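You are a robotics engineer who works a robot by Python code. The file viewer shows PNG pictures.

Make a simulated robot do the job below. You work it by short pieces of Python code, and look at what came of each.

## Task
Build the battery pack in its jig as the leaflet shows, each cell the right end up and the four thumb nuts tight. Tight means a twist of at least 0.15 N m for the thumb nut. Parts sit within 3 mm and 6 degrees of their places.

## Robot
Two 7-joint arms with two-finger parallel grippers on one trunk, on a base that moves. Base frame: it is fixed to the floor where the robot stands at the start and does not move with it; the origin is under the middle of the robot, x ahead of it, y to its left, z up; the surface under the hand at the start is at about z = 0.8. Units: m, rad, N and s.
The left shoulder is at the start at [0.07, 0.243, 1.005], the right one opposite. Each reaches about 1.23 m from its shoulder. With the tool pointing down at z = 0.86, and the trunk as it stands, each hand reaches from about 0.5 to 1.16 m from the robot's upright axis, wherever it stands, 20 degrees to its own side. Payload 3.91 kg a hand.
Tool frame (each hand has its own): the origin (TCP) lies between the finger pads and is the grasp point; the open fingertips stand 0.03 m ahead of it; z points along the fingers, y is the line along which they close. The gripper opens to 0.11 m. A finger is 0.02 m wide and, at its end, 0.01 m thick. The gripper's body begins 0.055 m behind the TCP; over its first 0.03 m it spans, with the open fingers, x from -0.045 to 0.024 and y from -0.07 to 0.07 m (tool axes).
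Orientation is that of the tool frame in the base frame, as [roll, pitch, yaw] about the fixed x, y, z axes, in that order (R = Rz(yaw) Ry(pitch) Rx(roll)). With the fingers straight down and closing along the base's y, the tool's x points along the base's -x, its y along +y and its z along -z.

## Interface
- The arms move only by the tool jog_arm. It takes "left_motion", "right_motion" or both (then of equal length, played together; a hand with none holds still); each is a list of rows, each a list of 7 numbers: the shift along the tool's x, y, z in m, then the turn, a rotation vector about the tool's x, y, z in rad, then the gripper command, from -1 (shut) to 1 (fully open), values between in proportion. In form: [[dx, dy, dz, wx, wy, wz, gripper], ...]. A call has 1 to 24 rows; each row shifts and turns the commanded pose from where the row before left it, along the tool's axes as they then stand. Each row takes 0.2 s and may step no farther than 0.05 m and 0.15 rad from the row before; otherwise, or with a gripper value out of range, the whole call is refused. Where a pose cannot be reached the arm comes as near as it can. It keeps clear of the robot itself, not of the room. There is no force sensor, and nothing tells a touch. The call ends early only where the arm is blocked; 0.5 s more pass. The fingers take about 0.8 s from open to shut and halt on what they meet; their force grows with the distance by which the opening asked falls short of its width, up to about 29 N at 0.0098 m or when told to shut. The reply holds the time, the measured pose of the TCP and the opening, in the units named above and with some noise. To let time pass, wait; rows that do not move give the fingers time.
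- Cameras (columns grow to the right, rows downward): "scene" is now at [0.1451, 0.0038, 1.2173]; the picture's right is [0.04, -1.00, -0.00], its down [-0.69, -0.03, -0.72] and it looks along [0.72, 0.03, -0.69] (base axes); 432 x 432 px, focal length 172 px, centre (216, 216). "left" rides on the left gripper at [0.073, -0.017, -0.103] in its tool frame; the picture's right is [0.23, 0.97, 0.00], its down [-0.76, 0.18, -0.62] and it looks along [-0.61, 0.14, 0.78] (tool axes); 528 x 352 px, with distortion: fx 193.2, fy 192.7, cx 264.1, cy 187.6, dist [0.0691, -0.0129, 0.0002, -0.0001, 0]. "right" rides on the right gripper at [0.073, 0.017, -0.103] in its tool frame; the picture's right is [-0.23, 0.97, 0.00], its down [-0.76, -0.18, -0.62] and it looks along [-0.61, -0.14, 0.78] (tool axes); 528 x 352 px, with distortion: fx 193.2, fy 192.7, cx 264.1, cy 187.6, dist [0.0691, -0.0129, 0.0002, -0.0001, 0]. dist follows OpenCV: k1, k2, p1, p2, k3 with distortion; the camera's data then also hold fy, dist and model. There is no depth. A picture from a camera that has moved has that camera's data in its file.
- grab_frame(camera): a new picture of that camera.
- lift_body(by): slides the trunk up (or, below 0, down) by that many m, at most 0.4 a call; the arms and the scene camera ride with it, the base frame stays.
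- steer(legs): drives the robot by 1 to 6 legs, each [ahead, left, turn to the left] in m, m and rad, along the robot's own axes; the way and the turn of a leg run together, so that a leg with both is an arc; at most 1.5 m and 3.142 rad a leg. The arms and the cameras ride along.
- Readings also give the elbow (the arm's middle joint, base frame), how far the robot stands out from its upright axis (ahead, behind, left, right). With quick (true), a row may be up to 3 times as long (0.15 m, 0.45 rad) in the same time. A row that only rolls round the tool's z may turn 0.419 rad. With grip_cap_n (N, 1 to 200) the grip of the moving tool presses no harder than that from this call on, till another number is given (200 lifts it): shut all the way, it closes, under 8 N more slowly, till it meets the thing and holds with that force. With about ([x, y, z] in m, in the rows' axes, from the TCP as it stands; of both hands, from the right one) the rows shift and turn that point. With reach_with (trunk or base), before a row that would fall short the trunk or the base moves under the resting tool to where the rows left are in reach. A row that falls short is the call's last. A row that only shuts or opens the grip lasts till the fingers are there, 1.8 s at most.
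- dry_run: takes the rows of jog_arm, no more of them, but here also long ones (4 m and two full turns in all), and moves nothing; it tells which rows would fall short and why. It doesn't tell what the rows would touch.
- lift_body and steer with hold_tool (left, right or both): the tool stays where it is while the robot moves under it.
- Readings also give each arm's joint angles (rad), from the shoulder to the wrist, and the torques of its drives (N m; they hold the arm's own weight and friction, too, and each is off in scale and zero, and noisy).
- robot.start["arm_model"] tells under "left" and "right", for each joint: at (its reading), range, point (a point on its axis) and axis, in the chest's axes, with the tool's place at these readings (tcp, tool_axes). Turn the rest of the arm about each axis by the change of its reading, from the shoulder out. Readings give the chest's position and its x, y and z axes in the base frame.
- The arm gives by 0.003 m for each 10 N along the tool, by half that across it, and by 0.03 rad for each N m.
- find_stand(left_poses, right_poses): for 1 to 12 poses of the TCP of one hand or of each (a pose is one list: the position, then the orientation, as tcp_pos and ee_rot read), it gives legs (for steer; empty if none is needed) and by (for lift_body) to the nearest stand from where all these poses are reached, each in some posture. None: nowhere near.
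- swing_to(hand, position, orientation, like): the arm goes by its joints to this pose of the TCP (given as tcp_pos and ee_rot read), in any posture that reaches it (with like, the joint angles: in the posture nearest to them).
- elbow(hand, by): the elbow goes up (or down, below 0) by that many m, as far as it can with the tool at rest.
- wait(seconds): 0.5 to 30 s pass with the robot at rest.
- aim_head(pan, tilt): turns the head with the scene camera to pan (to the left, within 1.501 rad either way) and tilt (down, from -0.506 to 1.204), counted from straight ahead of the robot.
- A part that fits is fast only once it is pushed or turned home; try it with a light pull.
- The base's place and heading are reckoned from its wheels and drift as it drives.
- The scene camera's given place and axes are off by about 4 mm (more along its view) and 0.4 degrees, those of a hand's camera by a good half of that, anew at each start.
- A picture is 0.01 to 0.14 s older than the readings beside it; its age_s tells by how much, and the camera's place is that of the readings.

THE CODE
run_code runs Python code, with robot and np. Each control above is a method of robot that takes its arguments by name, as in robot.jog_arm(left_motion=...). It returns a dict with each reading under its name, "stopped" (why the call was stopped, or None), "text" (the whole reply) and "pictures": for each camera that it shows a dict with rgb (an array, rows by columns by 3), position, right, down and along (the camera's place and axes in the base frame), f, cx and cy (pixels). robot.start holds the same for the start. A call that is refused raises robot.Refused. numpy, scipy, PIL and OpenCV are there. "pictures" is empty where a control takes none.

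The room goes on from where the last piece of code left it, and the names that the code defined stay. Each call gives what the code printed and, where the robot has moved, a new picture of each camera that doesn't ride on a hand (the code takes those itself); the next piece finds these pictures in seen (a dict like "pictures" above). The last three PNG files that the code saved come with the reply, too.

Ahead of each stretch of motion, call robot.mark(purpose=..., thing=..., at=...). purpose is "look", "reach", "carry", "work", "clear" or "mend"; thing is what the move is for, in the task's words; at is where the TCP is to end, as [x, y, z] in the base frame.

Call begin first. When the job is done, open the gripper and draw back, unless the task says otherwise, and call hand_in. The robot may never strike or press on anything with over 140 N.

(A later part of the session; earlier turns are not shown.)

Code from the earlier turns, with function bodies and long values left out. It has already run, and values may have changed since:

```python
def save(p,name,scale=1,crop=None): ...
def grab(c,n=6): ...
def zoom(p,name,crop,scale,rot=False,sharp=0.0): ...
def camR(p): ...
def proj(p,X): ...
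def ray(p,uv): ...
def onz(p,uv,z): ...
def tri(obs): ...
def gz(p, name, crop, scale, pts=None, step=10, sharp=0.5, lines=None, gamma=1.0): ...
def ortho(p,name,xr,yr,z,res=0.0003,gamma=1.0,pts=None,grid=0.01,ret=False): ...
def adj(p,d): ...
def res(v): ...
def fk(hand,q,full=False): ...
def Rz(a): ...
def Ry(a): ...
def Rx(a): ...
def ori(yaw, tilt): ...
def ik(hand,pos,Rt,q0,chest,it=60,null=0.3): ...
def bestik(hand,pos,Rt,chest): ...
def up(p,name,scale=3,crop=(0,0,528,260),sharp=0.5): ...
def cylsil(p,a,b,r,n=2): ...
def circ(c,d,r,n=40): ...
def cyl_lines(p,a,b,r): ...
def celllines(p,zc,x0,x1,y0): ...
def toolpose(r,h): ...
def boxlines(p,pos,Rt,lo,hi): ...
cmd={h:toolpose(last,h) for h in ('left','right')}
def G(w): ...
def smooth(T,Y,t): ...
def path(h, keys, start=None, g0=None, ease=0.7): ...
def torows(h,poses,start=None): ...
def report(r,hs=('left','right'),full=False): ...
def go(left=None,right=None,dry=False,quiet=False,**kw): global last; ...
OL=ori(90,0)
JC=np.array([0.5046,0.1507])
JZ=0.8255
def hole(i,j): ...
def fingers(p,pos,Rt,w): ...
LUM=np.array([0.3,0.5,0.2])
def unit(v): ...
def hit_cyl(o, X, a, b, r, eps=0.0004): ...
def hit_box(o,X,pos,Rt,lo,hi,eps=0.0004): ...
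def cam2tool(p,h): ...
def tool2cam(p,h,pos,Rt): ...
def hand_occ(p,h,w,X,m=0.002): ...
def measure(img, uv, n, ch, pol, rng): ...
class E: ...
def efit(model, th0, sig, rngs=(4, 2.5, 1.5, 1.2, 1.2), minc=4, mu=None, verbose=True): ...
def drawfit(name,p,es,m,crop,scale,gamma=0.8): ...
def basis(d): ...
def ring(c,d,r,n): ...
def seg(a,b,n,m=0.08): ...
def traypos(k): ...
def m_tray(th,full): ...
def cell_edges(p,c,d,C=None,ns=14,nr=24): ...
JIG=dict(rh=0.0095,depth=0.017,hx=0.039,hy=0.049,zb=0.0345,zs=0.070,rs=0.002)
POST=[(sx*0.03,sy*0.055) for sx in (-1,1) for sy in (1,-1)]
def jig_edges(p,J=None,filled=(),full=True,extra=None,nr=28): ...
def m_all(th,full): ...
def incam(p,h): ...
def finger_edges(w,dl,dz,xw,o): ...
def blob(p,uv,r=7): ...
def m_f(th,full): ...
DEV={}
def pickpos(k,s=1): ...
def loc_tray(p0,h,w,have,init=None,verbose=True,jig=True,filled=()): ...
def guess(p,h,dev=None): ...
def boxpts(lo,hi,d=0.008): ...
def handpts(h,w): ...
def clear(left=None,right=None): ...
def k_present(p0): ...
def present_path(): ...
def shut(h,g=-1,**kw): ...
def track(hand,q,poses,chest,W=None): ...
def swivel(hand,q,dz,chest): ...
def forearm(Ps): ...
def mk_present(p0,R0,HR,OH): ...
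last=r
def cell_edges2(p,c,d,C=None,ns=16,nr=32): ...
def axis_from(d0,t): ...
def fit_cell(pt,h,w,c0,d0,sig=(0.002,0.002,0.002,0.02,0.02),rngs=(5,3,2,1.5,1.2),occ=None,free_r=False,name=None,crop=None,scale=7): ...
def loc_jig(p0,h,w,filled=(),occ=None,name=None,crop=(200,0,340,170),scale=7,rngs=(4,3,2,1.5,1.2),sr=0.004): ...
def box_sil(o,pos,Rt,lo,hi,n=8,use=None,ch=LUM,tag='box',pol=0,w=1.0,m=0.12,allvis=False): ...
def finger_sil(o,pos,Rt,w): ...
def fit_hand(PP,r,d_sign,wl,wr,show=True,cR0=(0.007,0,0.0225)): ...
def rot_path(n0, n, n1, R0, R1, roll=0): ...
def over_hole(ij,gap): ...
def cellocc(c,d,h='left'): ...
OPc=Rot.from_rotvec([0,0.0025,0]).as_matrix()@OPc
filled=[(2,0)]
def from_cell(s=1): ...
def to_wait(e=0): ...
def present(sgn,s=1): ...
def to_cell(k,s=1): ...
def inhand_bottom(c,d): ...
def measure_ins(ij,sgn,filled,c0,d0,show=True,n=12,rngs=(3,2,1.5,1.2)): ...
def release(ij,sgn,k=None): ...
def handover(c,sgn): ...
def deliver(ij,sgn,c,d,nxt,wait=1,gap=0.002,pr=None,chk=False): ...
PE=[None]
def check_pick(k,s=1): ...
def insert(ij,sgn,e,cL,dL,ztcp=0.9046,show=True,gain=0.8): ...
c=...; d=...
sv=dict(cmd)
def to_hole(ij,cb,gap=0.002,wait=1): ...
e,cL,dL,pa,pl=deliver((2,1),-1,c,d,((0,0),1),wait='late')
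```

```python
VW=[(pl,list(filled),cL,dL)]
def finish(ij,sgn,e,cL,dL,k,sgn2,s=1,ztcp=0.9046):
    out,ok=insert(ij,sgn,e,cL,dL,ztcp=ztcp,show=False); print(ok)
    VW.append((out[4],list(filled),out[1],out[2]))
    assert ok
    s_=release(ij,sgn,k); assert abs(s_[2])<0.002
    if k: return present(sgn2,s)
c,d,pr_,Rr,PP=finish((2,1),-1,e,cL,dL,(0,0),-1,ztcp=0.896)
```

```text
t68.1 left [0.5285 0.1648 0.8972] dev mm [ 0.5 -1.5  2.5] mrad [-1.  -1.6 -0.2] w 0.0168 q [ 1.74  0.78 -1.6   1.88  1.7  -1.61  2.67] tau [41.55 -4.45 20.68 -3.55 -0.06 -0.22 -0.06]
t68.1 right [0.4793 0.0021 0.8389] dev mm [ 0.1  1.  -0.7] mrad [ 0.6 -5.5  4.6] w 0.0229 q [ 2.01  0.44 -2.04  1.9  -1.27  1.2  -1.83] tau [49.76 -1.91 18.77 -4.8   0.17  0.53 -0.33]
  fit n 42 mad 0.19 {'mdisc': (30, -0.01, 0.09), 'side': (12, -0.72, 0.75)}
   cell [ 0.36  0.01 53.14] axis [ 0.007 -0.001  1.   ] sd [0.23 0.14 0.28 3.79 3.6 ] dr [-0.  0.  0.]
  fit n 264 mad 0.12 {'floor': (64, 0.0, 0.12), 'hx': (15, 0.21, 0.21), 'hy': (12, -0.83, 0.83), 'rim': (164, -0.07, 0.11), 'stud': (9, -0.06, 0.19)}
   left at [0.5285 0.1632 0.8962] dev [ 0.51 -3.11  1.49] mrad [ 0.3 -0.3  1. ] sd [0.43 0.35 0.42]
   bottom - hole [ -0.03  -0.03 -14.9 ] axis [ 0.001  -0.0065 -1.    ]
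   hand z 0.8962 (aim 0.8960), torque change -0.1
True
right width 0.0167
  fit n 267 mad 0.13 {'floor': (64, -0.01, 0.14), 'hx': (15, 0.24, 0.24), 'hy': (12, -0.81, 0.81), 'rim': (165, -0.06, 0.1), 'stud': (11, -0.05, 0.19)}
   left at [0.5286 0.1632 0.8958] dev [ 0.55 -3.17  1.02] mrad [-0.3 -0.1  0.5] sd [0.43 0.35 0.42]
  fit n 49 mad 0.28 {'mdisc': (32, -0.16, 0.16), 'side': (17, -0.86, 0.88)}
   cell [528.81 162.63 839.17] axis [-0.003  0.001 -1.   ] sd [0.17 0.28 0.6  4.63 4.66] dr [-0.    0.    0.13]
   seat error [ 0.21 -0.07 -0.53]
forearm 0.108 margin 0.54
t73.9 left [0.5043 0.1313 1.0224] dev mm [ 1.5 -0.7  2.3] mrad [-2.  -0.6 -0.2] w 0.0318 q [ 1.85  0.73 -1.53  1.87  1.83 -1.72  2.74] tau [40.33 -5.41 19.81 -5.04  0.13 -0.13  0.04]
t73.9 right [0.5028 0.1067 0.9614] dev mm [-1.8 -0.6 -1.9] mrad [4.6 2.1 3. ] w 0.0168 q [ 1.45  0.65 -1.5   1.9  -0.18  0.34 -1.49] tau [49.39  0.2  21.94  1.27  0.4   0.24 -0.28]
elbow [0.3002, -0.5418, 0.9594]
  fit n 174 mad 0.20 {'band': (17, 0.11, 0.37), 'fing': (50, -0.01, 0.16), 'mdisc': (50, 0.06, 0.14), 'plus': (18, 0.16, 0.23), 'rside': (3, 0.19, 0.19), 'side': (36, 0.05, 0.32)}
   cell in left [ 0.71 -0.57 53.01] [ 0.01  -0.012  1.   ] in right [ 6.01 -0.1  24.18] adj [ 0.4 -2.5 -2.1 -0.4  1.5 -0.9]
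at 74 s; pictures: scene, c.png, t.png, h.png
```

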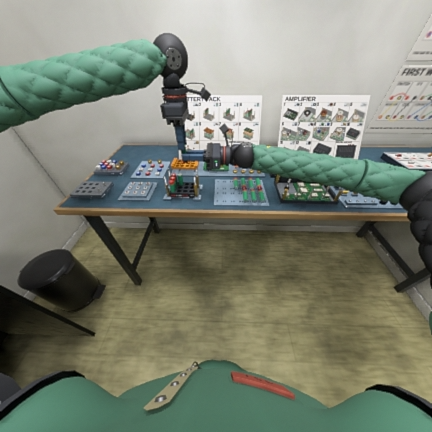

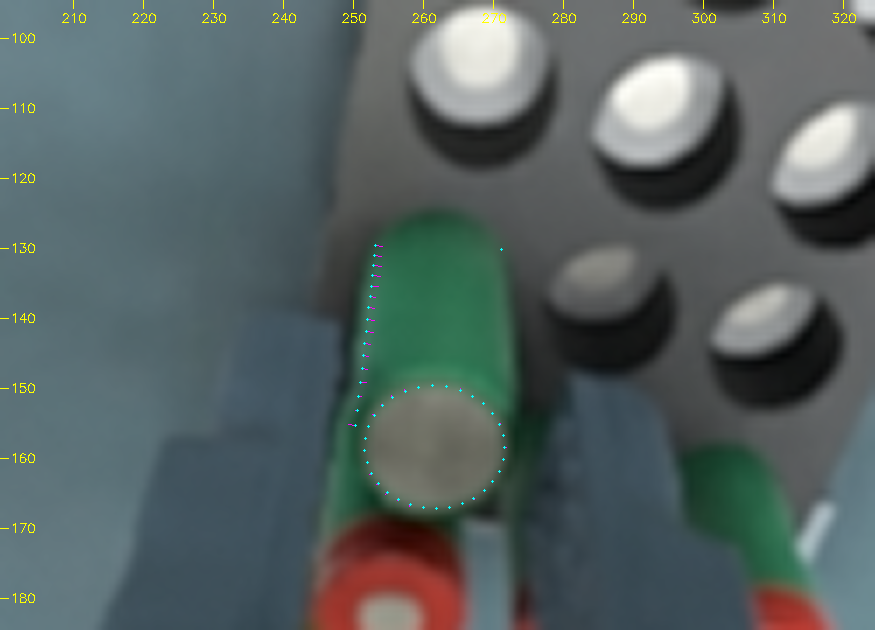

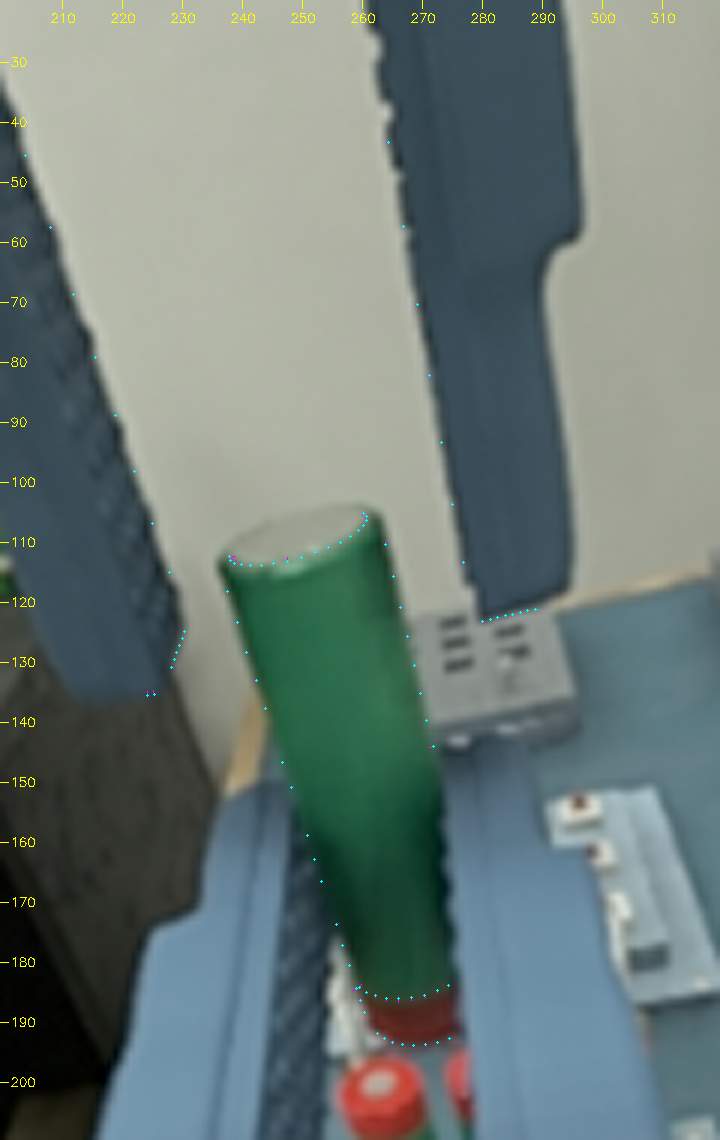

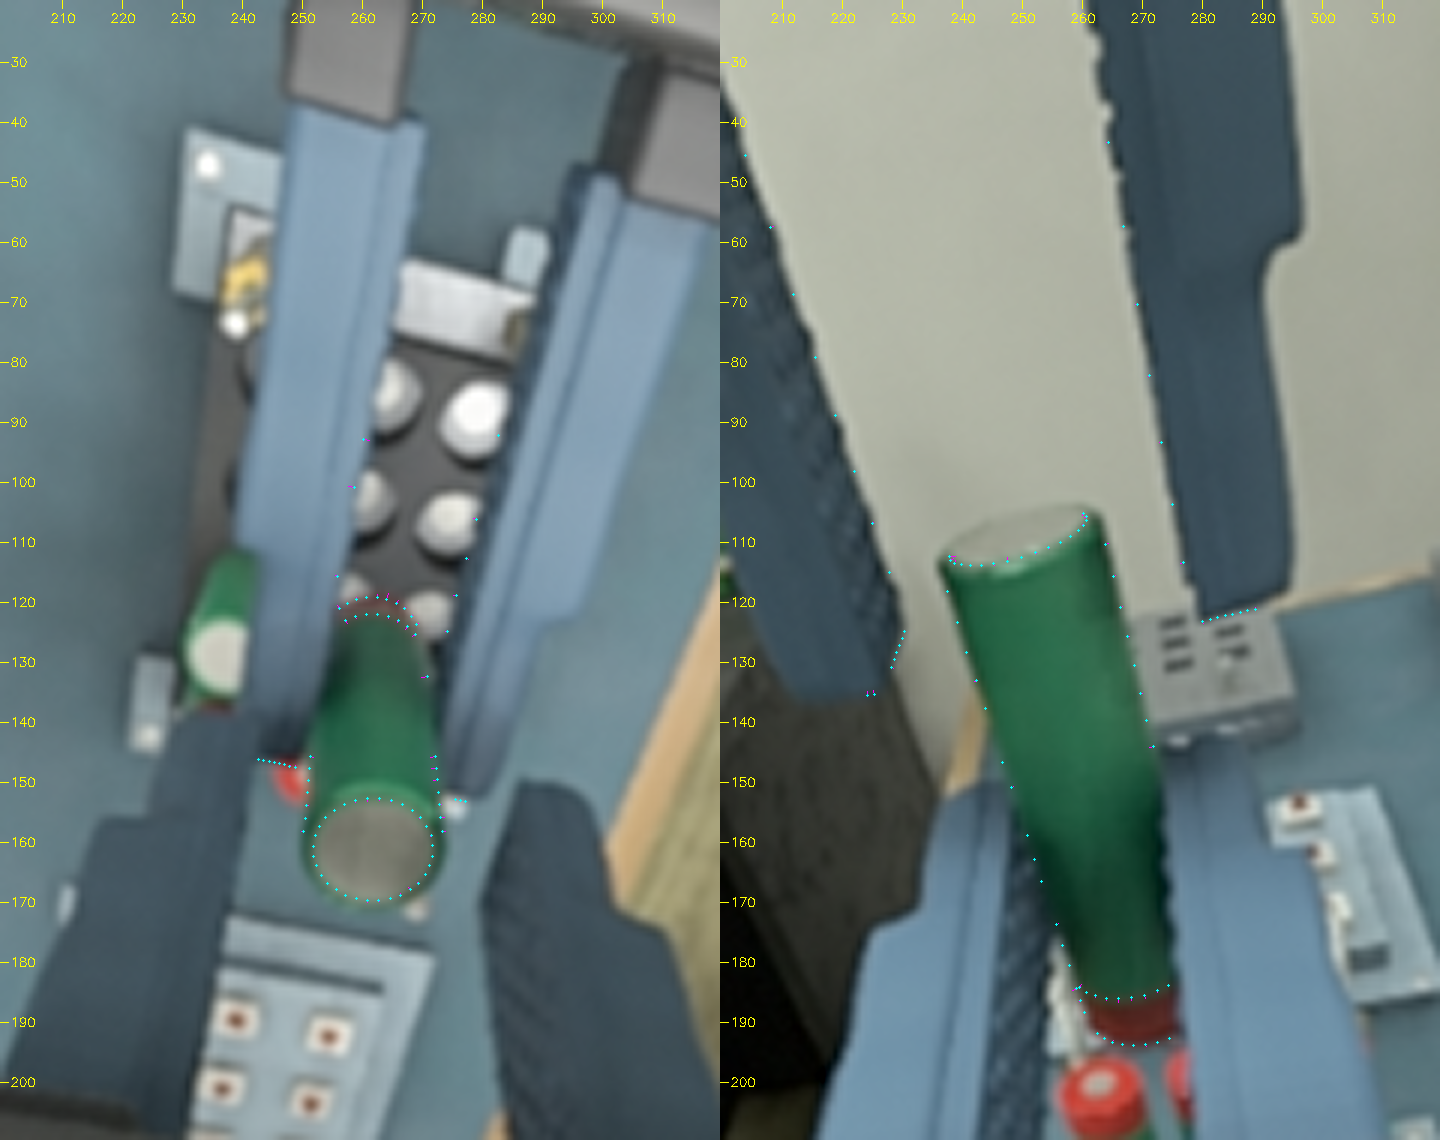

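```python
import io,contextlib,os
def minclear(left,right):
    b=io.StringIO()
    with contextlib.redirect_stdout(b): clear(left,right)
    t=b.getvalue().replace('\n ',' '); import re
    v=[np.array(x.split(),int) for x in re.findall(r'\[([^\]]*)\]',t)]
    return dict(zip(['Lbody','Lfing','Rbody','Rfing','LR'],[int(a.min()) for a in v]))
def cycle(ij,sgn,c,d,nxt,sgn2,ztcp=0.9046):
    DEV['left']=np.array([0.0005,-0.0030,0.0012])
    wait=1
    if nxt:
        m=minclear(to_hole(ij,np.array([0,0,0.0854])),to_cell(*nxt))
        if m['LR']<18: wait='late'; m=minclear(to_hole(ij,np.array([0,0,0.0854]),wait='late'),to_cell(*nxt))
        print(wait,m); assert m['LR']>=15 and m['Rbody']>15
    e,cL,dL,pa,pl=deliver(ij,sgn,c,d,nxt,wait=wait); VW.append((pl,list(filled),cL,dL))
    os.replace('t.png','ins.png')
    assert np.abs(e[:2]).max()<0.002 and 0.0005<e[2]<0.004 and np.abs(PE[0]).max()<0.0025
    out=finish(ij,sgn,e,cL,dL,nxt[0],sgn2,nxt[1],ztcp)
    os.remove('t.png'); return out
c,d,pr_,Rr,PP=cycle((1,1),-1,c,d,((1,2),1),-1)
```

```text
1 {'Lbody': 72, 'Lfing': 8, 'Rbody': 55, 'Rfing': 2, 'LR': 20}
forearm 0.107 margin 0.59
  fit n 142 mad 0.21 {'band': (17, 0.01, 0.16), 'fing': (37, 0.04, 0.21), 'mdisc': (48, 0.09, 0.21), 'plus': (15, 0.01, 0.42), 'rside': (3, 0.11, 0.11), 'side': (22, -0.07, 0.2)}
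   cell in left [ 1.14 -0.3  53.31] [ 0.004 -0.008  1.   ] in right [ 6.4   0.02 23.29] adj [-0.6 -2.2 -1.9  3.   1.8 -0.9]
handover widths 0.0166 0.0225
t81.6 left [0.5064 0.1673 0.9132] dev mm [2.3 0.3 1.1] mrad [-3.  -6.6 -0.2] w 0.0166 q [ 1.74  0.8  -1.58  1.93  1.71 -1.62  2.71] tau [40.17 -5.23 19.97 -3.78  0.11 -0.12  0.13]
t81.6 right [ 0.5641 -0.0625  0.8373] dev mm [ 0.8  1.2 -2.2] mrad [ 5.6 -2.5  2.6] w 0.0225 q [ 1.91  0.52 -1.96  1.75 -1.32  1.3  -2.01] tau [52.82 -2.9  20.24 -3.61  0.21  0.39 -0.28]
  fit n 48 mad 0.21 {'band': (10, -0.01, 0.14), 'mdisc': (26, 0.1, 0.15), 'plus': (6, 0.52, 0.52), 'side': (6, -0.85, 0.96)}
   cell [ 1.17  0.02 53.3 ] axis [ 0.005 -0.001  1.   ] sd [0.18 0.13 0.28 3.16 3.29] dr [ 0.    0.   -0.03]
  fit n 225 mad 0.11 {'floor': (51, 0.17, 0.19), 'hx': (26, 0.03, 0.11), 'hy': (12, 0.95, 0.97), 'rim': (129, -0.03, 0.09), 'stud': (7, 0.02, 0.08)}
   left at [0.5057 0.164  0.9122] dev [ 1.61 -2.92  0.1 ] mrad [-0.1 -0.7  1.1] sd [0.48 0.36 0.49]
   bottom - hole [1.21 0.   0.91] axis [ 0.0016 -0.0051 -1.    ]
   right at [ 0.5629 -0.0644  0.8362] dev [-0.41 -0.66 -3.24] mrad [ 2.5 -8.3  3.1] sd [0.25 0.24 0.23] adj [-0.7 -0.3 -2.   2.5 -8.3  3.1]
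   pick error [ 0.19  0.14 -1.44]
t83.0 left [0.5047 0.1659 0.906 ] dev mm [ 1.5 -1.1  1.5] mrad [-3.  -6.6 -0.2] w 0.0166 q [ 1.74  0.81 -1.59  1.94  1.7  -1.61  2.71] tau [39.71 -5.64 19.98 -3.61  0.06  0.03  0.  ]
t83.0 right [ 0.5635 -0.061   0.8394] dev mm [ 0.3  2.8 -1.2] mrad [ 5.6 -2.5  2.6] w 0.0225 q [ 1.91  0.52 -1.96  1.75 -1.32  1.3  -2.01] tau [52.37 -2.98 20.02 -3.95  0.16  0.42 -0.36]
  fit n 46 mad 0.22 {'band': (10, 0.24, 0.24), 'mdisc': (25, 0.06, 0.13), 'plus': (1, -0.36, 0.36), 'side': (10, -1.02, 1.02)}
   cell [ 0.99  0.02 53.32] axis [ 0.003 -0.001  1.   ] sd [0.2  0.14 0.28 3.39 3.47] dr [-0.    0.   -0.01]
  fit n 236 mad 0.14 {'floor': (54, 0.19, 0.22), 'hx': (25, 0.08, 0.09), 'hy': (12, 1.03, 1.05), 'rim': (137, -0.07, 0.11), 'stud': (8, 0.34, 0.34)}
   left at [0.5038 0.1636 0.9044] dev [ 0.67 -3.38 -0.08] mrad [-0.6 -0.4  1.3] sd [0.46 0.35 0.44]
   bottom - hole [-0.73 -0.27 -6.9 ] axis [ 0.0011 -0.0039 -1.    ]
   hand z 0.9044 (aim 0.9046), torque change -0.5
True
right width 0.0169
  fit n 234 mad 0.14 {'floor': (54, 0.16, 0.2), 'hx': (23, 0.09, 0.13), 'hy': (11, 1.05, 1.05), 'rim': (138, -0.05, 0.11), 'stud': (8, 0.41, 0.41)}
   left at [0.504  0.1634 0.9045] dev [ 0.81 -3.55  0.02] mrad [-1.  -0.3  1. ] sd [0.46 0.35 0.44]
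  fit n 46 mad 0.27 {'mdisc': (32, -0.17, 0.2), 'side': (14, -0.85, 0.85)}
   cell [504.66 162.59 838.53] axis [-0.     0.002 -1.   ] sd [0.17 0.28 0.65 4.63 4.65] dr [-0.    0.    0.12]
   seat error [ 0.06 -0.11 -1.17]
forearm 0.105 margin 0.60
t89.1 left [0.5029 0.1302 1.0232] dev mm [ 0.1 -1.8  3.1] mrad [-2.  -3.6 -0.2] w 0.0317 q [ 1.85  0.72 -1.52  1.86  1.83 -1.73  2.74] tau [40.5  -5.7  19.34 -5.63  0.13 -0.02  0.06]
t89.1 right [0.5036 0.1106 0.9631] dev mm [-1.   3.3 -0.2] mrad [7.5 1.1 2.2] w 0.0169 q [ 1.45  0.64 -1.49  1.9  -0.19  0.34 -1.48] tau [50.26  0.95 22.23  1.44  0.47  0.4  -0.29]
elbow [0.3002, -0.5447, 0.9545]
  fit n 176 mad 0.20 {'band': (18, 0.13, 0.2), 'fing': (51, 0.05, 0.2), 'mdisc': (51, 0.02, 0.14), 'plus': (14, 0.37, 0.41), 'rside': (3, 0.08, 0.08), 'side': (39, 0.04, 0.24)}
   cell in left [-2.99  0.44 52.47] [-0.002 -0.002  1.   ] in right [ 6.26 -0.11 24.77] adj [ 2.3  0.6 -1.3 -1.2  0.1 -0.6]
at 89 s; pictures: scene, ins.png, c.png, h.png
```

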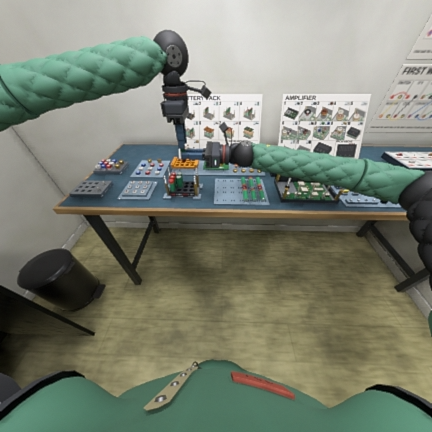

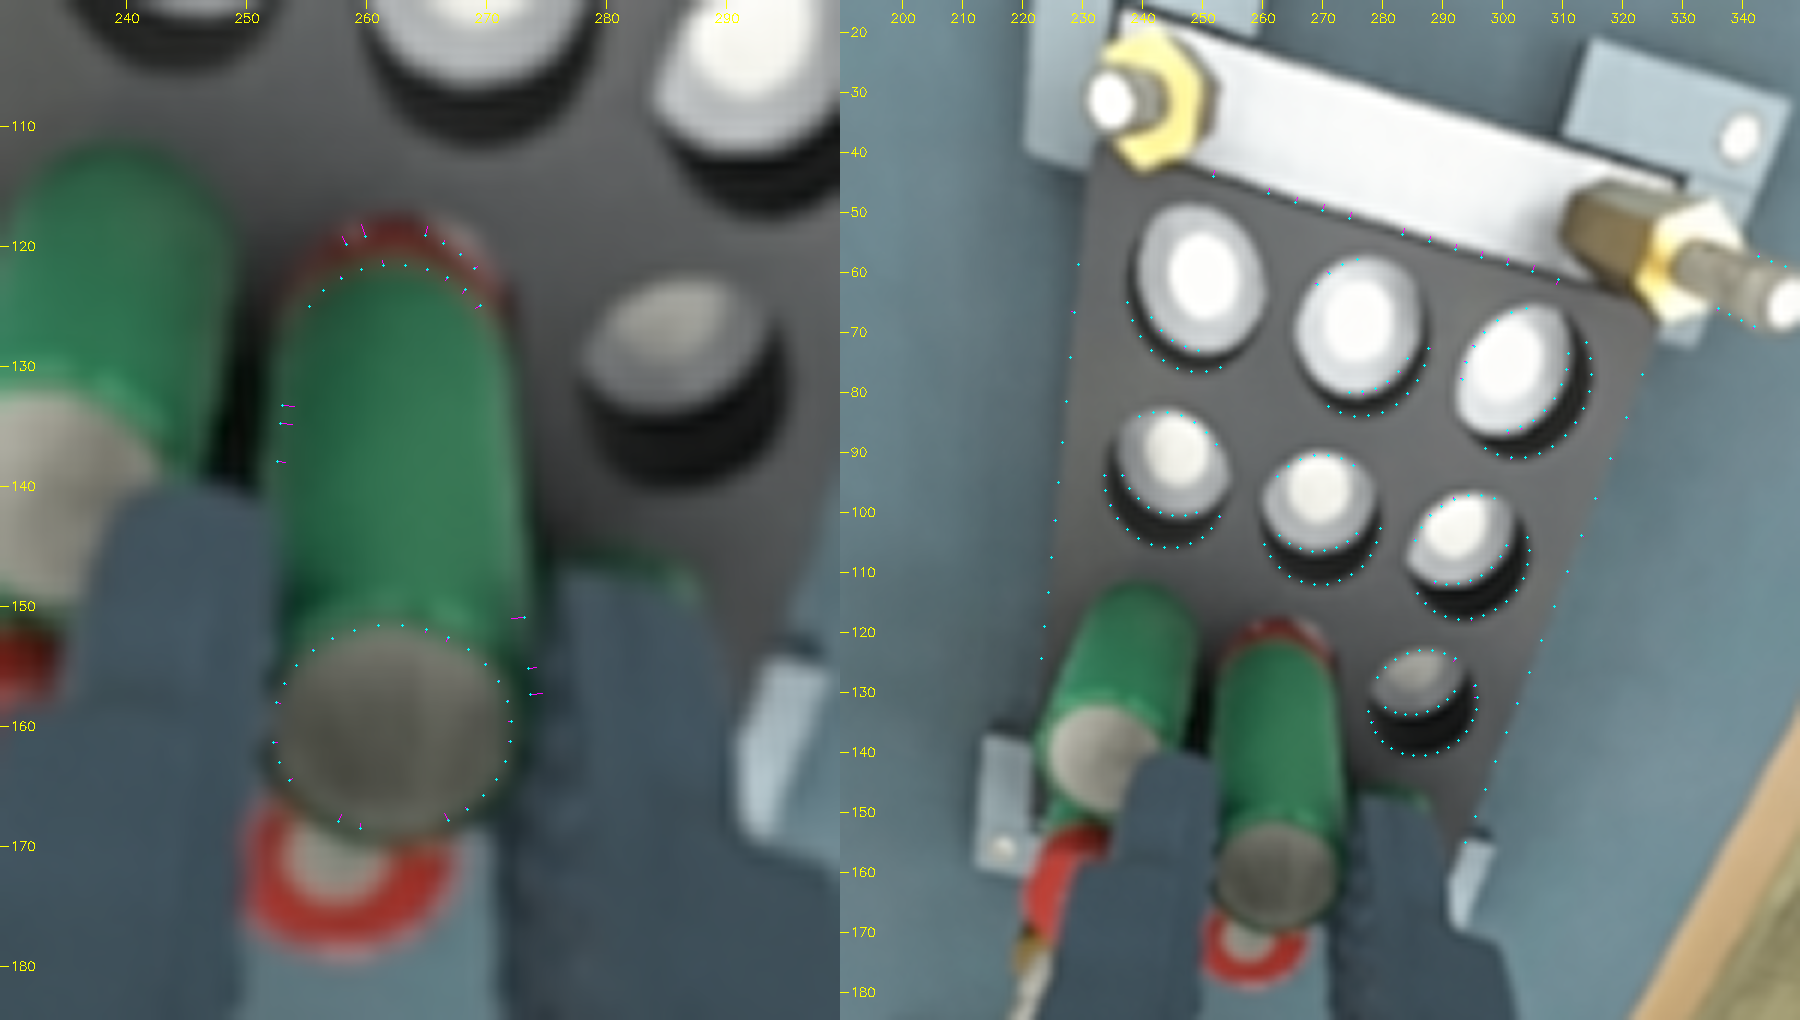

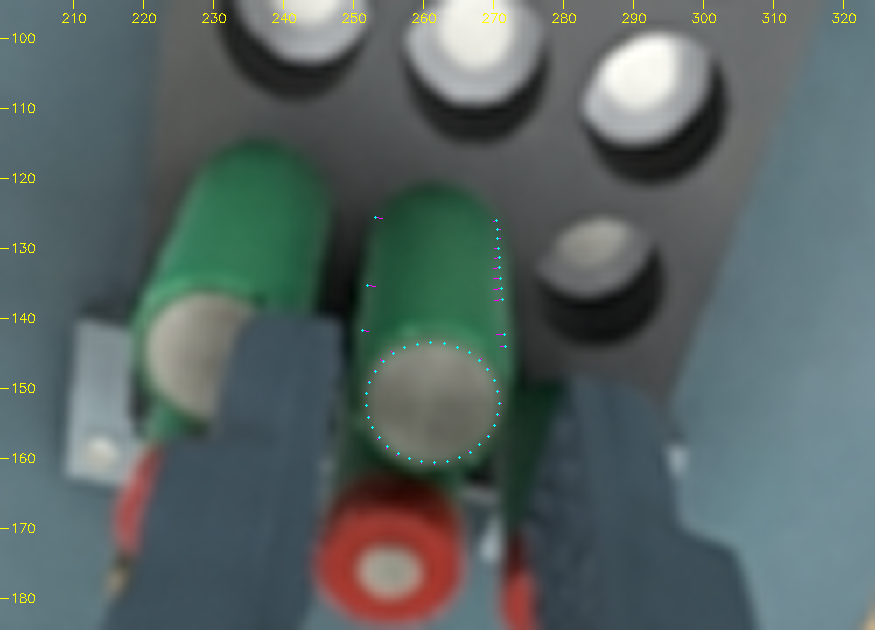

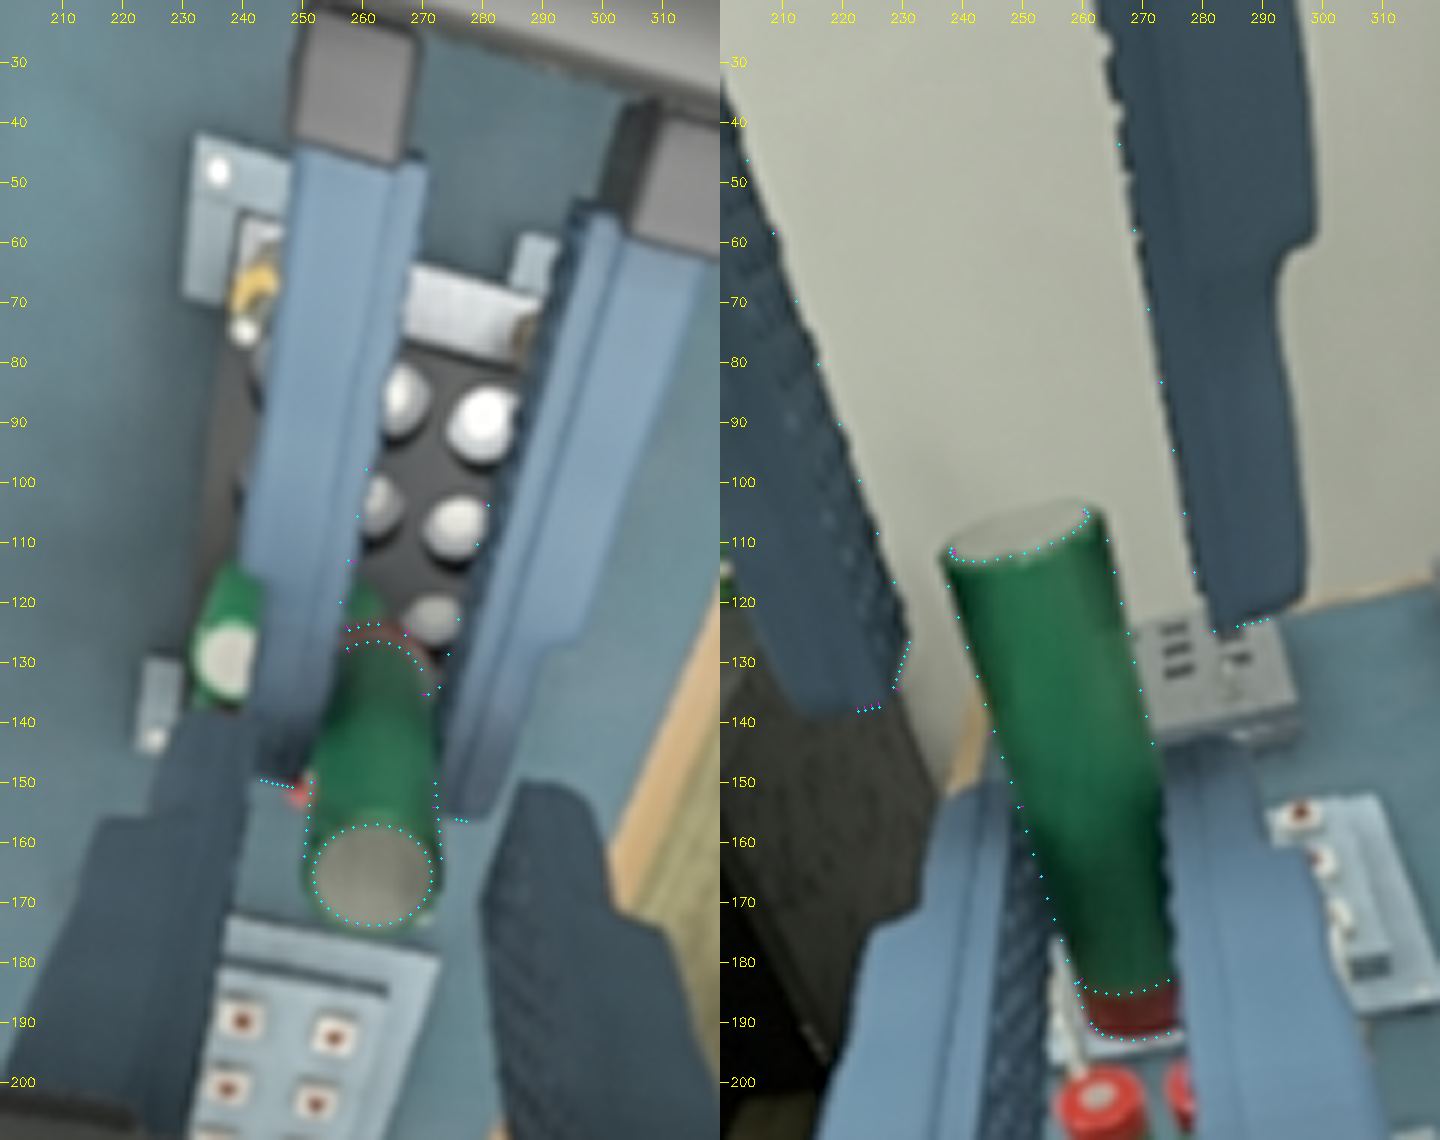

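```python
JIG.update(hy=0.0493,py=0.0615,px=0.040,zp=-0.0185,rtip=0.0019,zs=0.0695,sx=0.0463,sy=0.0685,zbr=-0.0185,rsc=0.0024,bx=0.0513,by=0.0735)
_jig0=jig_edges if '_jig0' not in globals() else _jig0
def jig_edges(p,J=None,filled=(),full=True,extra=None,nr=28):
    J=J or JIG;o=p['position'];C=np.array([JC[0],JC[1],JZ]);Z=np.array([0,0,1.])
    es=[e for e in _jig0(p,J,filled,full,extra,nr) if e.tag!='hy'];new=[]
    wall=(C[1]-J['hy']-o[1])*(-J['zp'])/(o[2]-JZ)/(np.linalg.norm(o-C)/193)
    X,T=seg(C+[-0.024,-J['hy'],0],C+[0.024,-J['hy'],0],14); new.append(E(X,T,(0,-1,0),LUM,pol=1 if wall<0.3 else -1,vis=np.full(14,wall<0.3 or wall>2.3),tag='hy'))
    X,T=seg(C+[-0.022,-J['hy'],J['zp']],C+[0.022,-J['hy'],J['zp']],14); new.append(E(X,T,(0,-1,0),LUM,vis=np.full(14,wall>2.0),tag='hyb',w=0.7))
    X,T=seg(C+[-0.021,-J['py'],J['zp']],C+[0.021,-J['py'],J['zp']],14); new.append(E(X,T,(0,1,0),LUM,tag='py'))
    for s in (1,-1):
        X,T,O=ring(C+[s*J['sx'],-J['sy'],J['zbr']],Z,J['rsc'],10); new.append(E(X,T,-O,np.array([1.,0,-0.3]),tag='screw'))
        X,T=seg(C+[s*J['bx'],-J['by'],J['zbr']],C+[s*J['bx'],-J['by']+0.028,J['zbr']],8); new.append(E(X,T,(-s,0,0),LUM,tag='bx',w=0.7))
        X,T=seg(C+[s*J['bx'],-J['by'],J['zbr']],C+[s*(J['bx']-0.028),-J['by'],J['zbr']],8); new.append(E(X,T,(0,1,0),LUM,tag='by',w=0.7))
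    n0=len(new)
    for sx,sy in POST:
        X,T,O=ring(C+[sx,sy,J['zs']],Z,J['rtip'],10); new.append(E(X,T,-O,LUM,tag='tip',w=0.7))
    if full:
        for i,e in enumerate(new):
            hid=np.zeros(len(e.X),bool)
            if i<n0:
                for sx,sy in POST: hid|=hit_cyl(o,e.X,C+[sx,sy,-0.02],C+[sx,sy,J['zb']+0.001],0.0075)|hit_cyl(o,e.X,C+[sx,sy,0],C+[sx,sy,J['zs']+0.002],0.004)
                for k in filled: hid|=hit_cyl(o,e.X,hole(*k),hole(*k)+[0,0,0.05],0.0108)
            if extra: hid|=extra(e.X)
            e.vis=e.vis&~hid
    return es+new
JK=['rh','depth','hx','hy','py','zp','rtip','zs','sx','sy','zbr','rsc','bx','by','rs']
def refine_jig(VS):
    def m(th,full):
        J=dict(JIG,**dict(zip(JK,th[:len(JK)])));out=[]
        for n,(p0,fl,cL,dL) in enumerate(VS):
            p=adj(p0,th[len(JK)+6*n:len(JK)+6*n+6]); oc=cellocc(cL,dL)
            out.append((p,jig_edges(p,J,fl,full,lambda X:hand_occ(p,'left',0.0168,X)|oc(p,X))))
        return out
    th0=np.concatenate([[JIG[k] for k in JK],np.zeros(6*len(VS))])
    th,sd,M=efit(m,th0,[0.0003,0.001,0.0005,0.0005,0.001,0.001,0.0004,0.001,0.001,0.001,0.001,0.0004,0.001,0.001,0.0003]+([0.001]*3+[0.002]*3)*len(VS),rngs=(2.5,2,1.5,1.2))
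    JIG.update(dict(zip(JK,th[:len(JK)]))); print({k:round(JIG[k]*1000,2) for k in JK}); print(np.round(th[len(JK):].reshape(-1,6)*1000,2))
    return m(th,True),M
mm,M=refine_jig(VW)
drawfit('l.png',*mm[-2],M[-2],(200,0,370,170),7)
```

```text
fit n 1224 mad 0.09 {'bx': (39, 0.01, 0.15), 'by': (43, 0.0, 0.05), 'floor': (229, 0.03, 0.13), 'hx': (80, 0.05, 0.12), 'py': (56, -0.01, 0.05), 'rim': (597, -0.0, 0.09), 'screw': (65, 0.0, 0.11), 'stud': (35, -0.04, 0.19), 'tip': (80, 0.0, 0.15)}
{'rh': np.float64(9.25), 'depth': np.float64(17.46), 'hx': np.float64(39.74), 'hy': np.float64(49.3), 'py': np.float64(61.65), 'zp': np.float64(-18.52), 'rtip': np.float64(1.65), 'zs': np.float64(68.06), 'sx': np.float64(45.81), 'sy': np.float64(67.92), 'zbr': np.float64(-17.31), 'rsc': np.float64(2.27), 'bx': np.float64(50.76), 'by': np.float64(72.91), 'rs': np.float64(2.43)}
[[-0.01 -0.11 -0.16  1.   -0.04  0.59]
 [ 0.08 -0.    0.12  0.09  0.14  0.31]
 [-0.24  0.2   0.51 -1.41 -1.65  0.64]
 [-0.34  0.15  0.5  -1.29 -2.1   0.38]]
at 89 s; pictures: l.png
```

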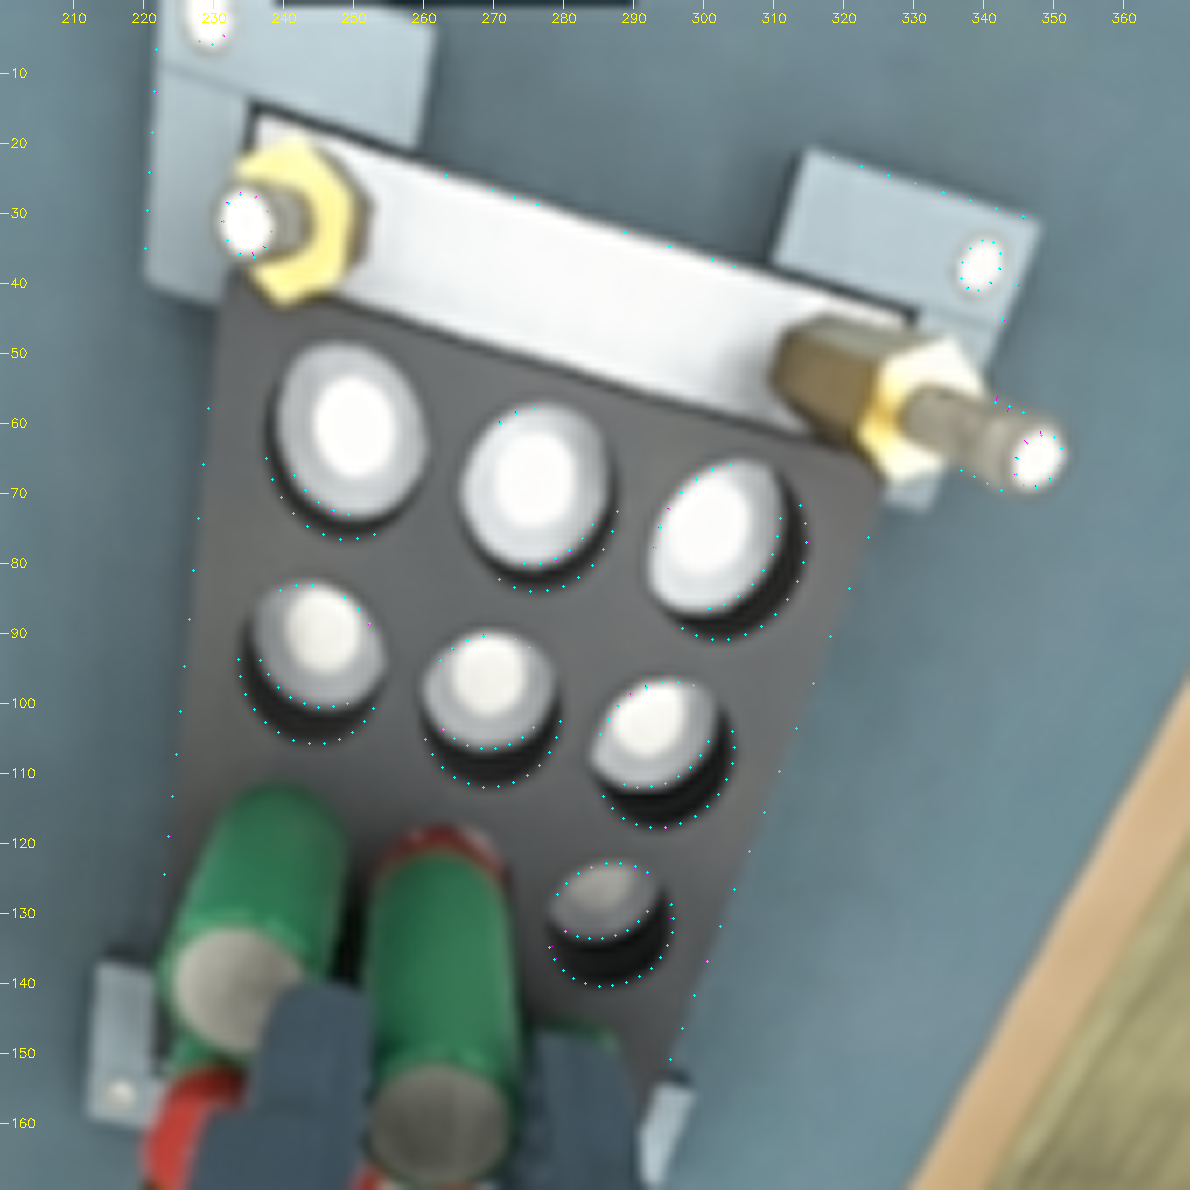

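```python
def insert(ij,sgn,e,cL,dL,ztcp=0.9046,show=True,gain=0.85):
    p0=cmd['left'][0];tau0=last['left_joint torques'][0]
    t=p0-np.array([e[0]*(0.55 if e[0]>0 else 1.0),e[1]*gain,0]); z1=p0[2]-max(0,e[2]-0.0012); z2=ztcp-DEV['left'][2]
    n=3 if p0[2]-z2<0.012 else 5
    kr=None
    if PE[0] is not None and np.abs(PE[0]).max()>0.0011: kr=[(2,cmd['right'][0]-0.6*PE[0],None,None)]
    PE[0]=None
    go([(2,[t[0],t[1],z1],None,None),(n,[t[0],t[1],z2],None,None)],kr)
    out=measure_ins(ij,sgn,filled,cL,dL,show=show,n=8)
    zz=cmd['left'][0][2]+DEV['left'][2]; dt=last['left_joint torques'][0]-tau0
    print('   hand z %.4f (aim %.4f), torque change %.1f'%(zz,ztcp,dt))
    return out,(zz-ztcp<0.0012 and dt>-4 and abs(out[1][2]-cL[2])<0.001)
DEV['right']=np.array([-0.0005,-0.0006,-0.0024])
c,d,pr_,Rr,PP=cycle((0,1),-1,c,d,((1,3),1),1)
```

```text
1 {'Lbody': 72, 'Lfing': 8, 'Rbody': 54, 'Rfing': 2, 'LR': 20}
forearm 0.106 margin 0.60
  fit n 138 mad 0.17 {'band': (17, 0.09, 0.1), 'fing': (38, 0.12, 0.24), 'mdisc': (47, 0.04, 0.14), 'plus': (9, -0.19, 0.31), 'rside': (3, -0.01, 0.02), 'side': (24, -0.09, 0.24)}
   cell in left [-0.11 -0.19 52.43] [-0.007 -0.004  1.   ] in right [ 6.61  0.01 24.1 ] adj [ 1.9  0.6  1.3  0.7  0.1 -0.6]
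handover widths 0.0166 0.0225
t95.9 left [0.4821 0.1635 0.9117] dev mm [ 2.  -1.9  0.5] mrad [-2.  -1.6 -0.2] w 0.0166 q [ 1.74  0.82 -1.58  1.99  1.72 -1.63  2.75] tau [39.19 -4.37 18.79 -3.04  0.07  0.04  0.05]
t95.9 right [ 0.5643 -0.0952  0.8401] dev mm [1.3 0.7 0. ] mrad [ 4.6 -4.5 -2.6] w 0.0225 q [ 1.89  0.58 -1.93  1.76 -1.34  1.34 -2.04] tau [51.35 -3.83 20.23 -3.36  0.1   0.36 -0.35]
  fit n 46 mad 0.20 {'band': (10, -0.03, 0.1), 'mdisc': (23, 0.09, 0.13), 'plus': (7, 0.62, 0.62), 'side': (6, -0.29, 0.65)}
   cell [-0.02 -0.03 52.43] axis [-0.006 -0.     1.   ] sd [0.18 0.13 0.28 3.15 3.33] dr [ 0.    0.   -0.02]
  fit n 260 mad 0.10 {'bx': (6, 0.19, 0.19), 'by': (8, -0.01, 0.06), 'floor': (44, 0.09, 0.13), 'hx': (23, -0.02, 0.06), 'py': (14, 0.01, 0.03), 'rim': (107, -0.03, 0.1), 'screw': (10, -0.0, 0.12), 'stud': (28, 0.03, 0.22), 'tip': (20, 0.03, 0.13)}
   left at [0.4811 0.162  0.9109] dev [ 0.96 -3.31 -0.38] mrad [-0.3 -1.9  2.3] sd [0.29 0.23 0.25]
   bottom - hole [ 0.69 -0.48  0.42] axis [ 0.0023  0.0053 -1.    ]
   right at [ 0.5632 -0.0961  0.8383] dev [ 0.19 -0.23 -1.75] mrad [ 2.4 -9.4  0.9] sd [0.31 0.38 0.29] adj [-0.3  0.1  0.   2.4 -9.4  0.9]
   pick error [0.69 0.37 0.65]
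Traceback (most recent call last):
  File "code49", line 15, in <module>
    c,d,pr_,Rr,PP=cycle((0,1),-1,c,d,((1,3),1),1)
                  ~~~~~^^^^^^^^^^^^^^^^^^^^^^^^^^
  File "code47", line 18, in cycle
    assert np.abs(e[:2]).max()<0.002 and 0.0005<e[2]<0.004 and np.abs(PE[0]).max()<0.0025
           ^^^^^^^^^^^^^^^^^^^^^^^^^^^^^^^^^^^^^^^^^^^^^^^^^^^^^^^^^^^^^^^^^^^^^^^^^^^^^^
AssertionError
at 96 s; pictures: scene, ins.png
```

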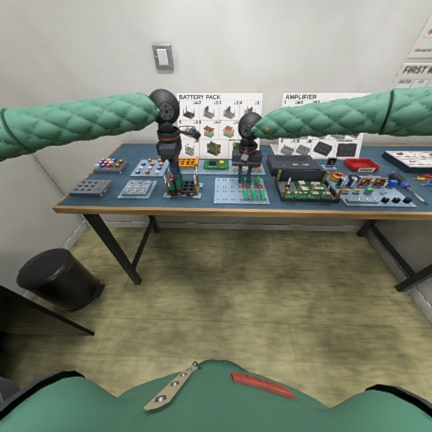

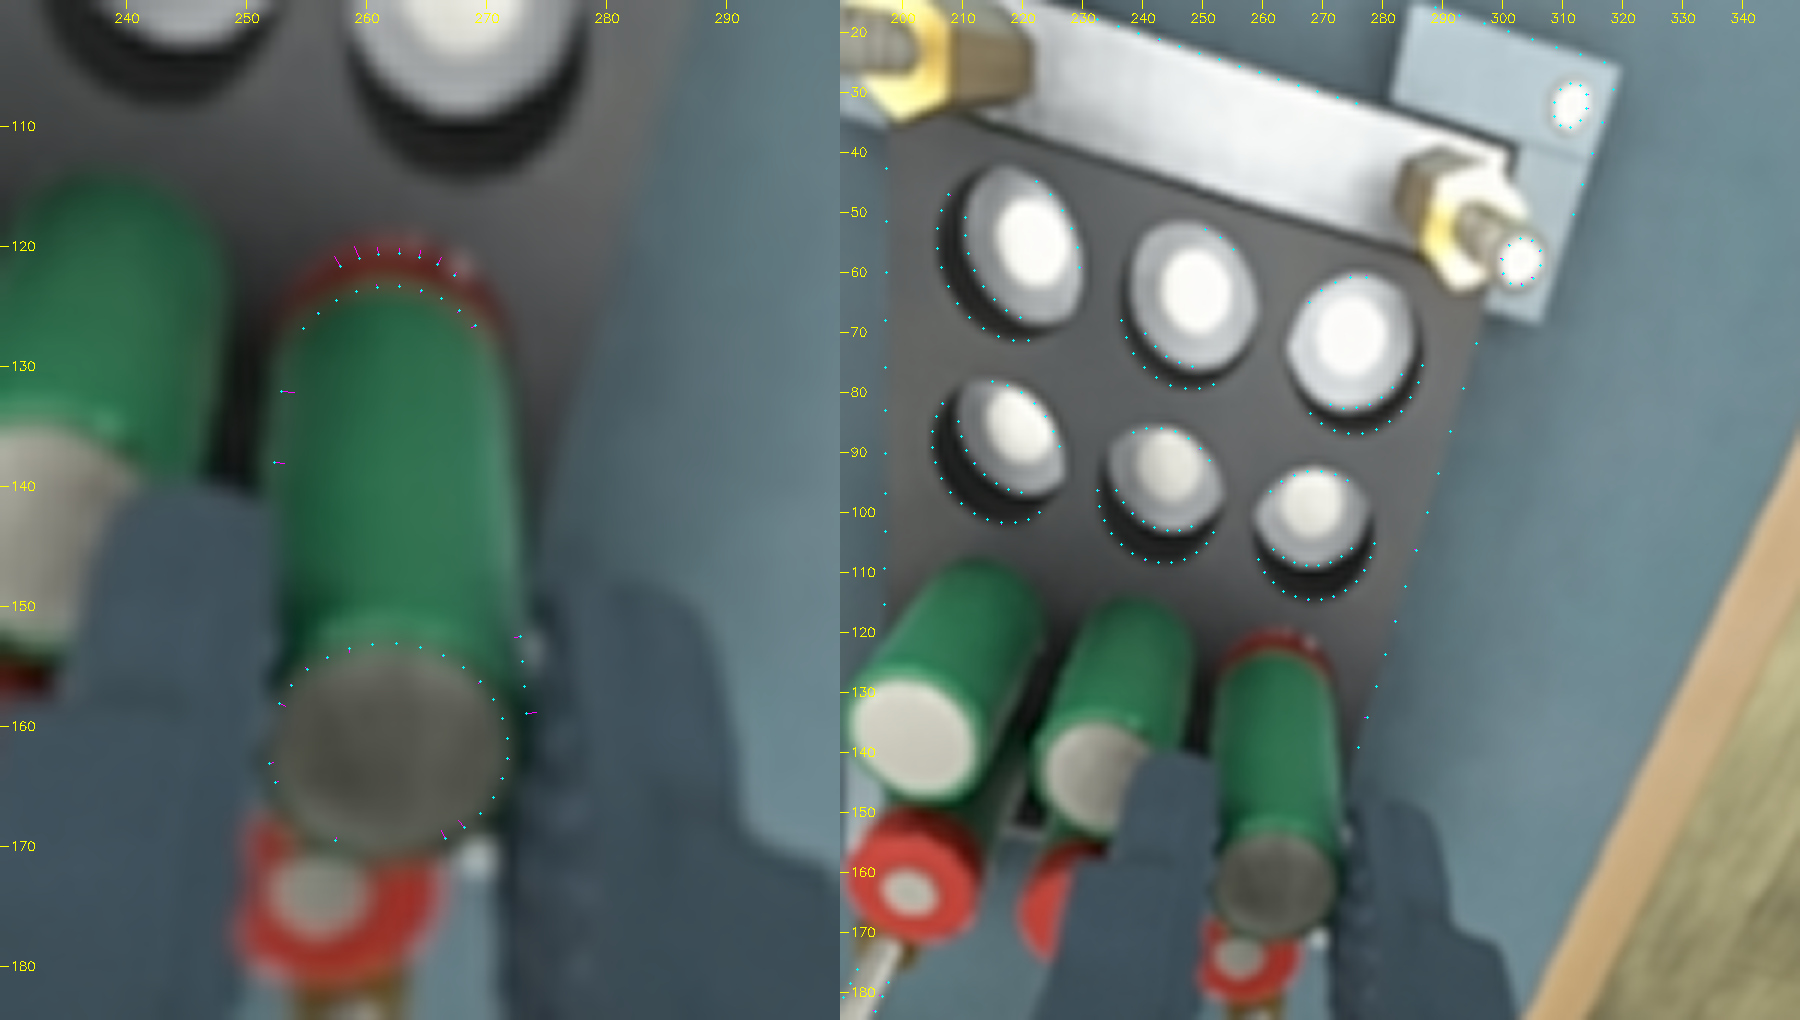

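```python
pl,_,cL,dL=VW[-1]; e=np.array([0.00069,-0.00048,0.00042])
c,d,pr_,Rr,PP=finish((0,1),-1,e,cL,dL,(1,3),1); os.remove('t.png')
def cycle(ij,sgn,c,d,nxt,sgn2,ztcp=0.9046):
    global e,cL,dL
    DEV['left']=np.array([0.0008,-0.0031,0.0003])
    wait=1
    if nxt:
        m=minclear(to_hole(ij,np.array([0,0,0.0854])),to_cell(*nxt))
        if m['LR']<18: wait='late'; m=minclear(to_hole(ij,np.array([0,0,0.0854]),wait='late'),to_cell(*nxt))
        print(wait,m); assert m['LR']>=15 and m['Rbody']>15
    e,cL,dL,pa,pl=deliver(ij,sgn,c,d,nxt,wait=wait,gap=0.0023); VW.append((pl,list(filled),cL,dL))
    os.replace('t.png','ins.png')
    assert np.abs(e[:2]).max()<0.002 and 0.0002<e[2]<0.0045 and np.abs(PE[0]).max()<0.0025
    out=finish(ij,sgn,e,cL,dL,nxt[0],sgn2,nxt[1],ztcp)
    os.remove('t.png'); return out
```

```text
t97.2 left [0.482  0.1655 0.906 ] dev mm [ 2.2 -0.3  1. ] mrad [-2.  -1.6 -0.2] w 0.0166 q [ 1.74  0.82 -1.58  1.99  1.71 -1.62  2.75] tau [38.68 -3.85 20.14 -3.7   0.13 -0.14  0.01]
  fit n 45 mad 0.16 {'band': (10, 0.16, 0.16), 'mdisc': (20, -0.03, 0.11), 'plus': (8, 0.15, 0.15), 'side': (7, -1.05, 1.05)}
   cell [-0.25 -0.03 52.43] axis [-0.007 -0.001  1.   ] sd [0.19 0.14 0.28 3.22 3.4 ] dr [-0.    0.    0.02]
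  fit n 264 mad 0.12 {'bx': (5, 0.19, 0.19), 'by': (8, -0.04, 0.07), 'floor': (46, 0.12, 0.13), 'hx': (23, 0.13, 0.2), 'py': (14, 0.03, 0.04), 'rim': (115, -0.03, 0.08), 'screw': (10, -0.02, 0.2), 'stud': (23, -0.1, 0.31), 'tip': (20, 0.09, 0.22)}
   left at [0.4806 0.1627 0.9049] dev [ 0.89 -3.08 -0.09] mrad [-0.6 -1.6  2.1] sd [0.29 0.22 0.24]
   bottom - hole [ 0.22  0.42 -5.54] axis [ 0.0022  0.0067 -1.    ]
   hand z 0.9049 (aim 0.9046), torque change -0.5
True
right width 0.0168
  fit n 264 mad 0.11 {'bx': (5, 0.16, 0.16), 'by': (8, -0.06, 0.07), 'floor': (46, 0.07, 0.11), 'hx': (23, 0.05, 0.13), 'py': (14, 0.02, 0.06), 'rim': (114, -0.05, 0.1), 'screw': (10, -0.1, 0.21), 'stud': (24, -0.1, 0.17), 'tip': (20, -0.12, 0.22)}
   left at [0.4807 0.1625 0.9053] dev [ 0.96 -3.29  0.33] mrad [-1.4 -1.3  2.1] sd [0.29 0.21 0.24]
  fit n 40 mad 0.30 {'mdisc': (32, -0.11, 0.26), 'side': (8, -0.93, 0.93)}
   cell [481.01 162.7  839.43] axis [-0.003  0.001 -1.   ] sd [0.18 0.28 0.65 4.63 4.67] dr [-0.    0.    0.09]
   seat error [ 0.41  0.   -0.27]
forearm 0.104 margin 0.60
t102.5 left [0.5036 0.1311 1.0209] dev mm [ 0.8 -0.9  0.8] mrad [-3.  -1.6  0.8] w 0.0316 q [ 1.86  0.72 -1.52  1.86  1.84 -1.73  2.74] tau [40.64 -5.72 18.84 -5.67  0.17 -0.02  0.11]
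t102.5 right [0.5024 0.1089 0.9627] dev mm [-2.2  1.6 -0.6] mrad [4.  0.2 4. ] w 0.0168 q [ 1.44  0.65 -1.48  1.9  -0.24  0.34 -1.43] tau [50.02  1.62 21.78  1.45  0.42  0.23 -0.32]
elbow [0.302, -0.5424, 0.9469]
  fit n 185 mad 0.28 {'band': (24, 0.12, 0.15), 'fing': (56, -0.06, 0.2), 'minus': (9, 0.04, 0.19), 'plus': (27, 0.65, 0.65), 'rside': (12, 0.18, 0.2), 'side': (27, 0.03, 0.23), 'term': (30, 0.42, 0.49)}
   cell in left [-1.64  0.52 50.63] [ 0.001  0.004 -1.   ] in right [ 7.01 -0.17 24.67] adj [ 1.  -1.2 -0.6 -0.5  0.8 -0.3]
at 103 s; pictures: scene, c.png, h.png
```

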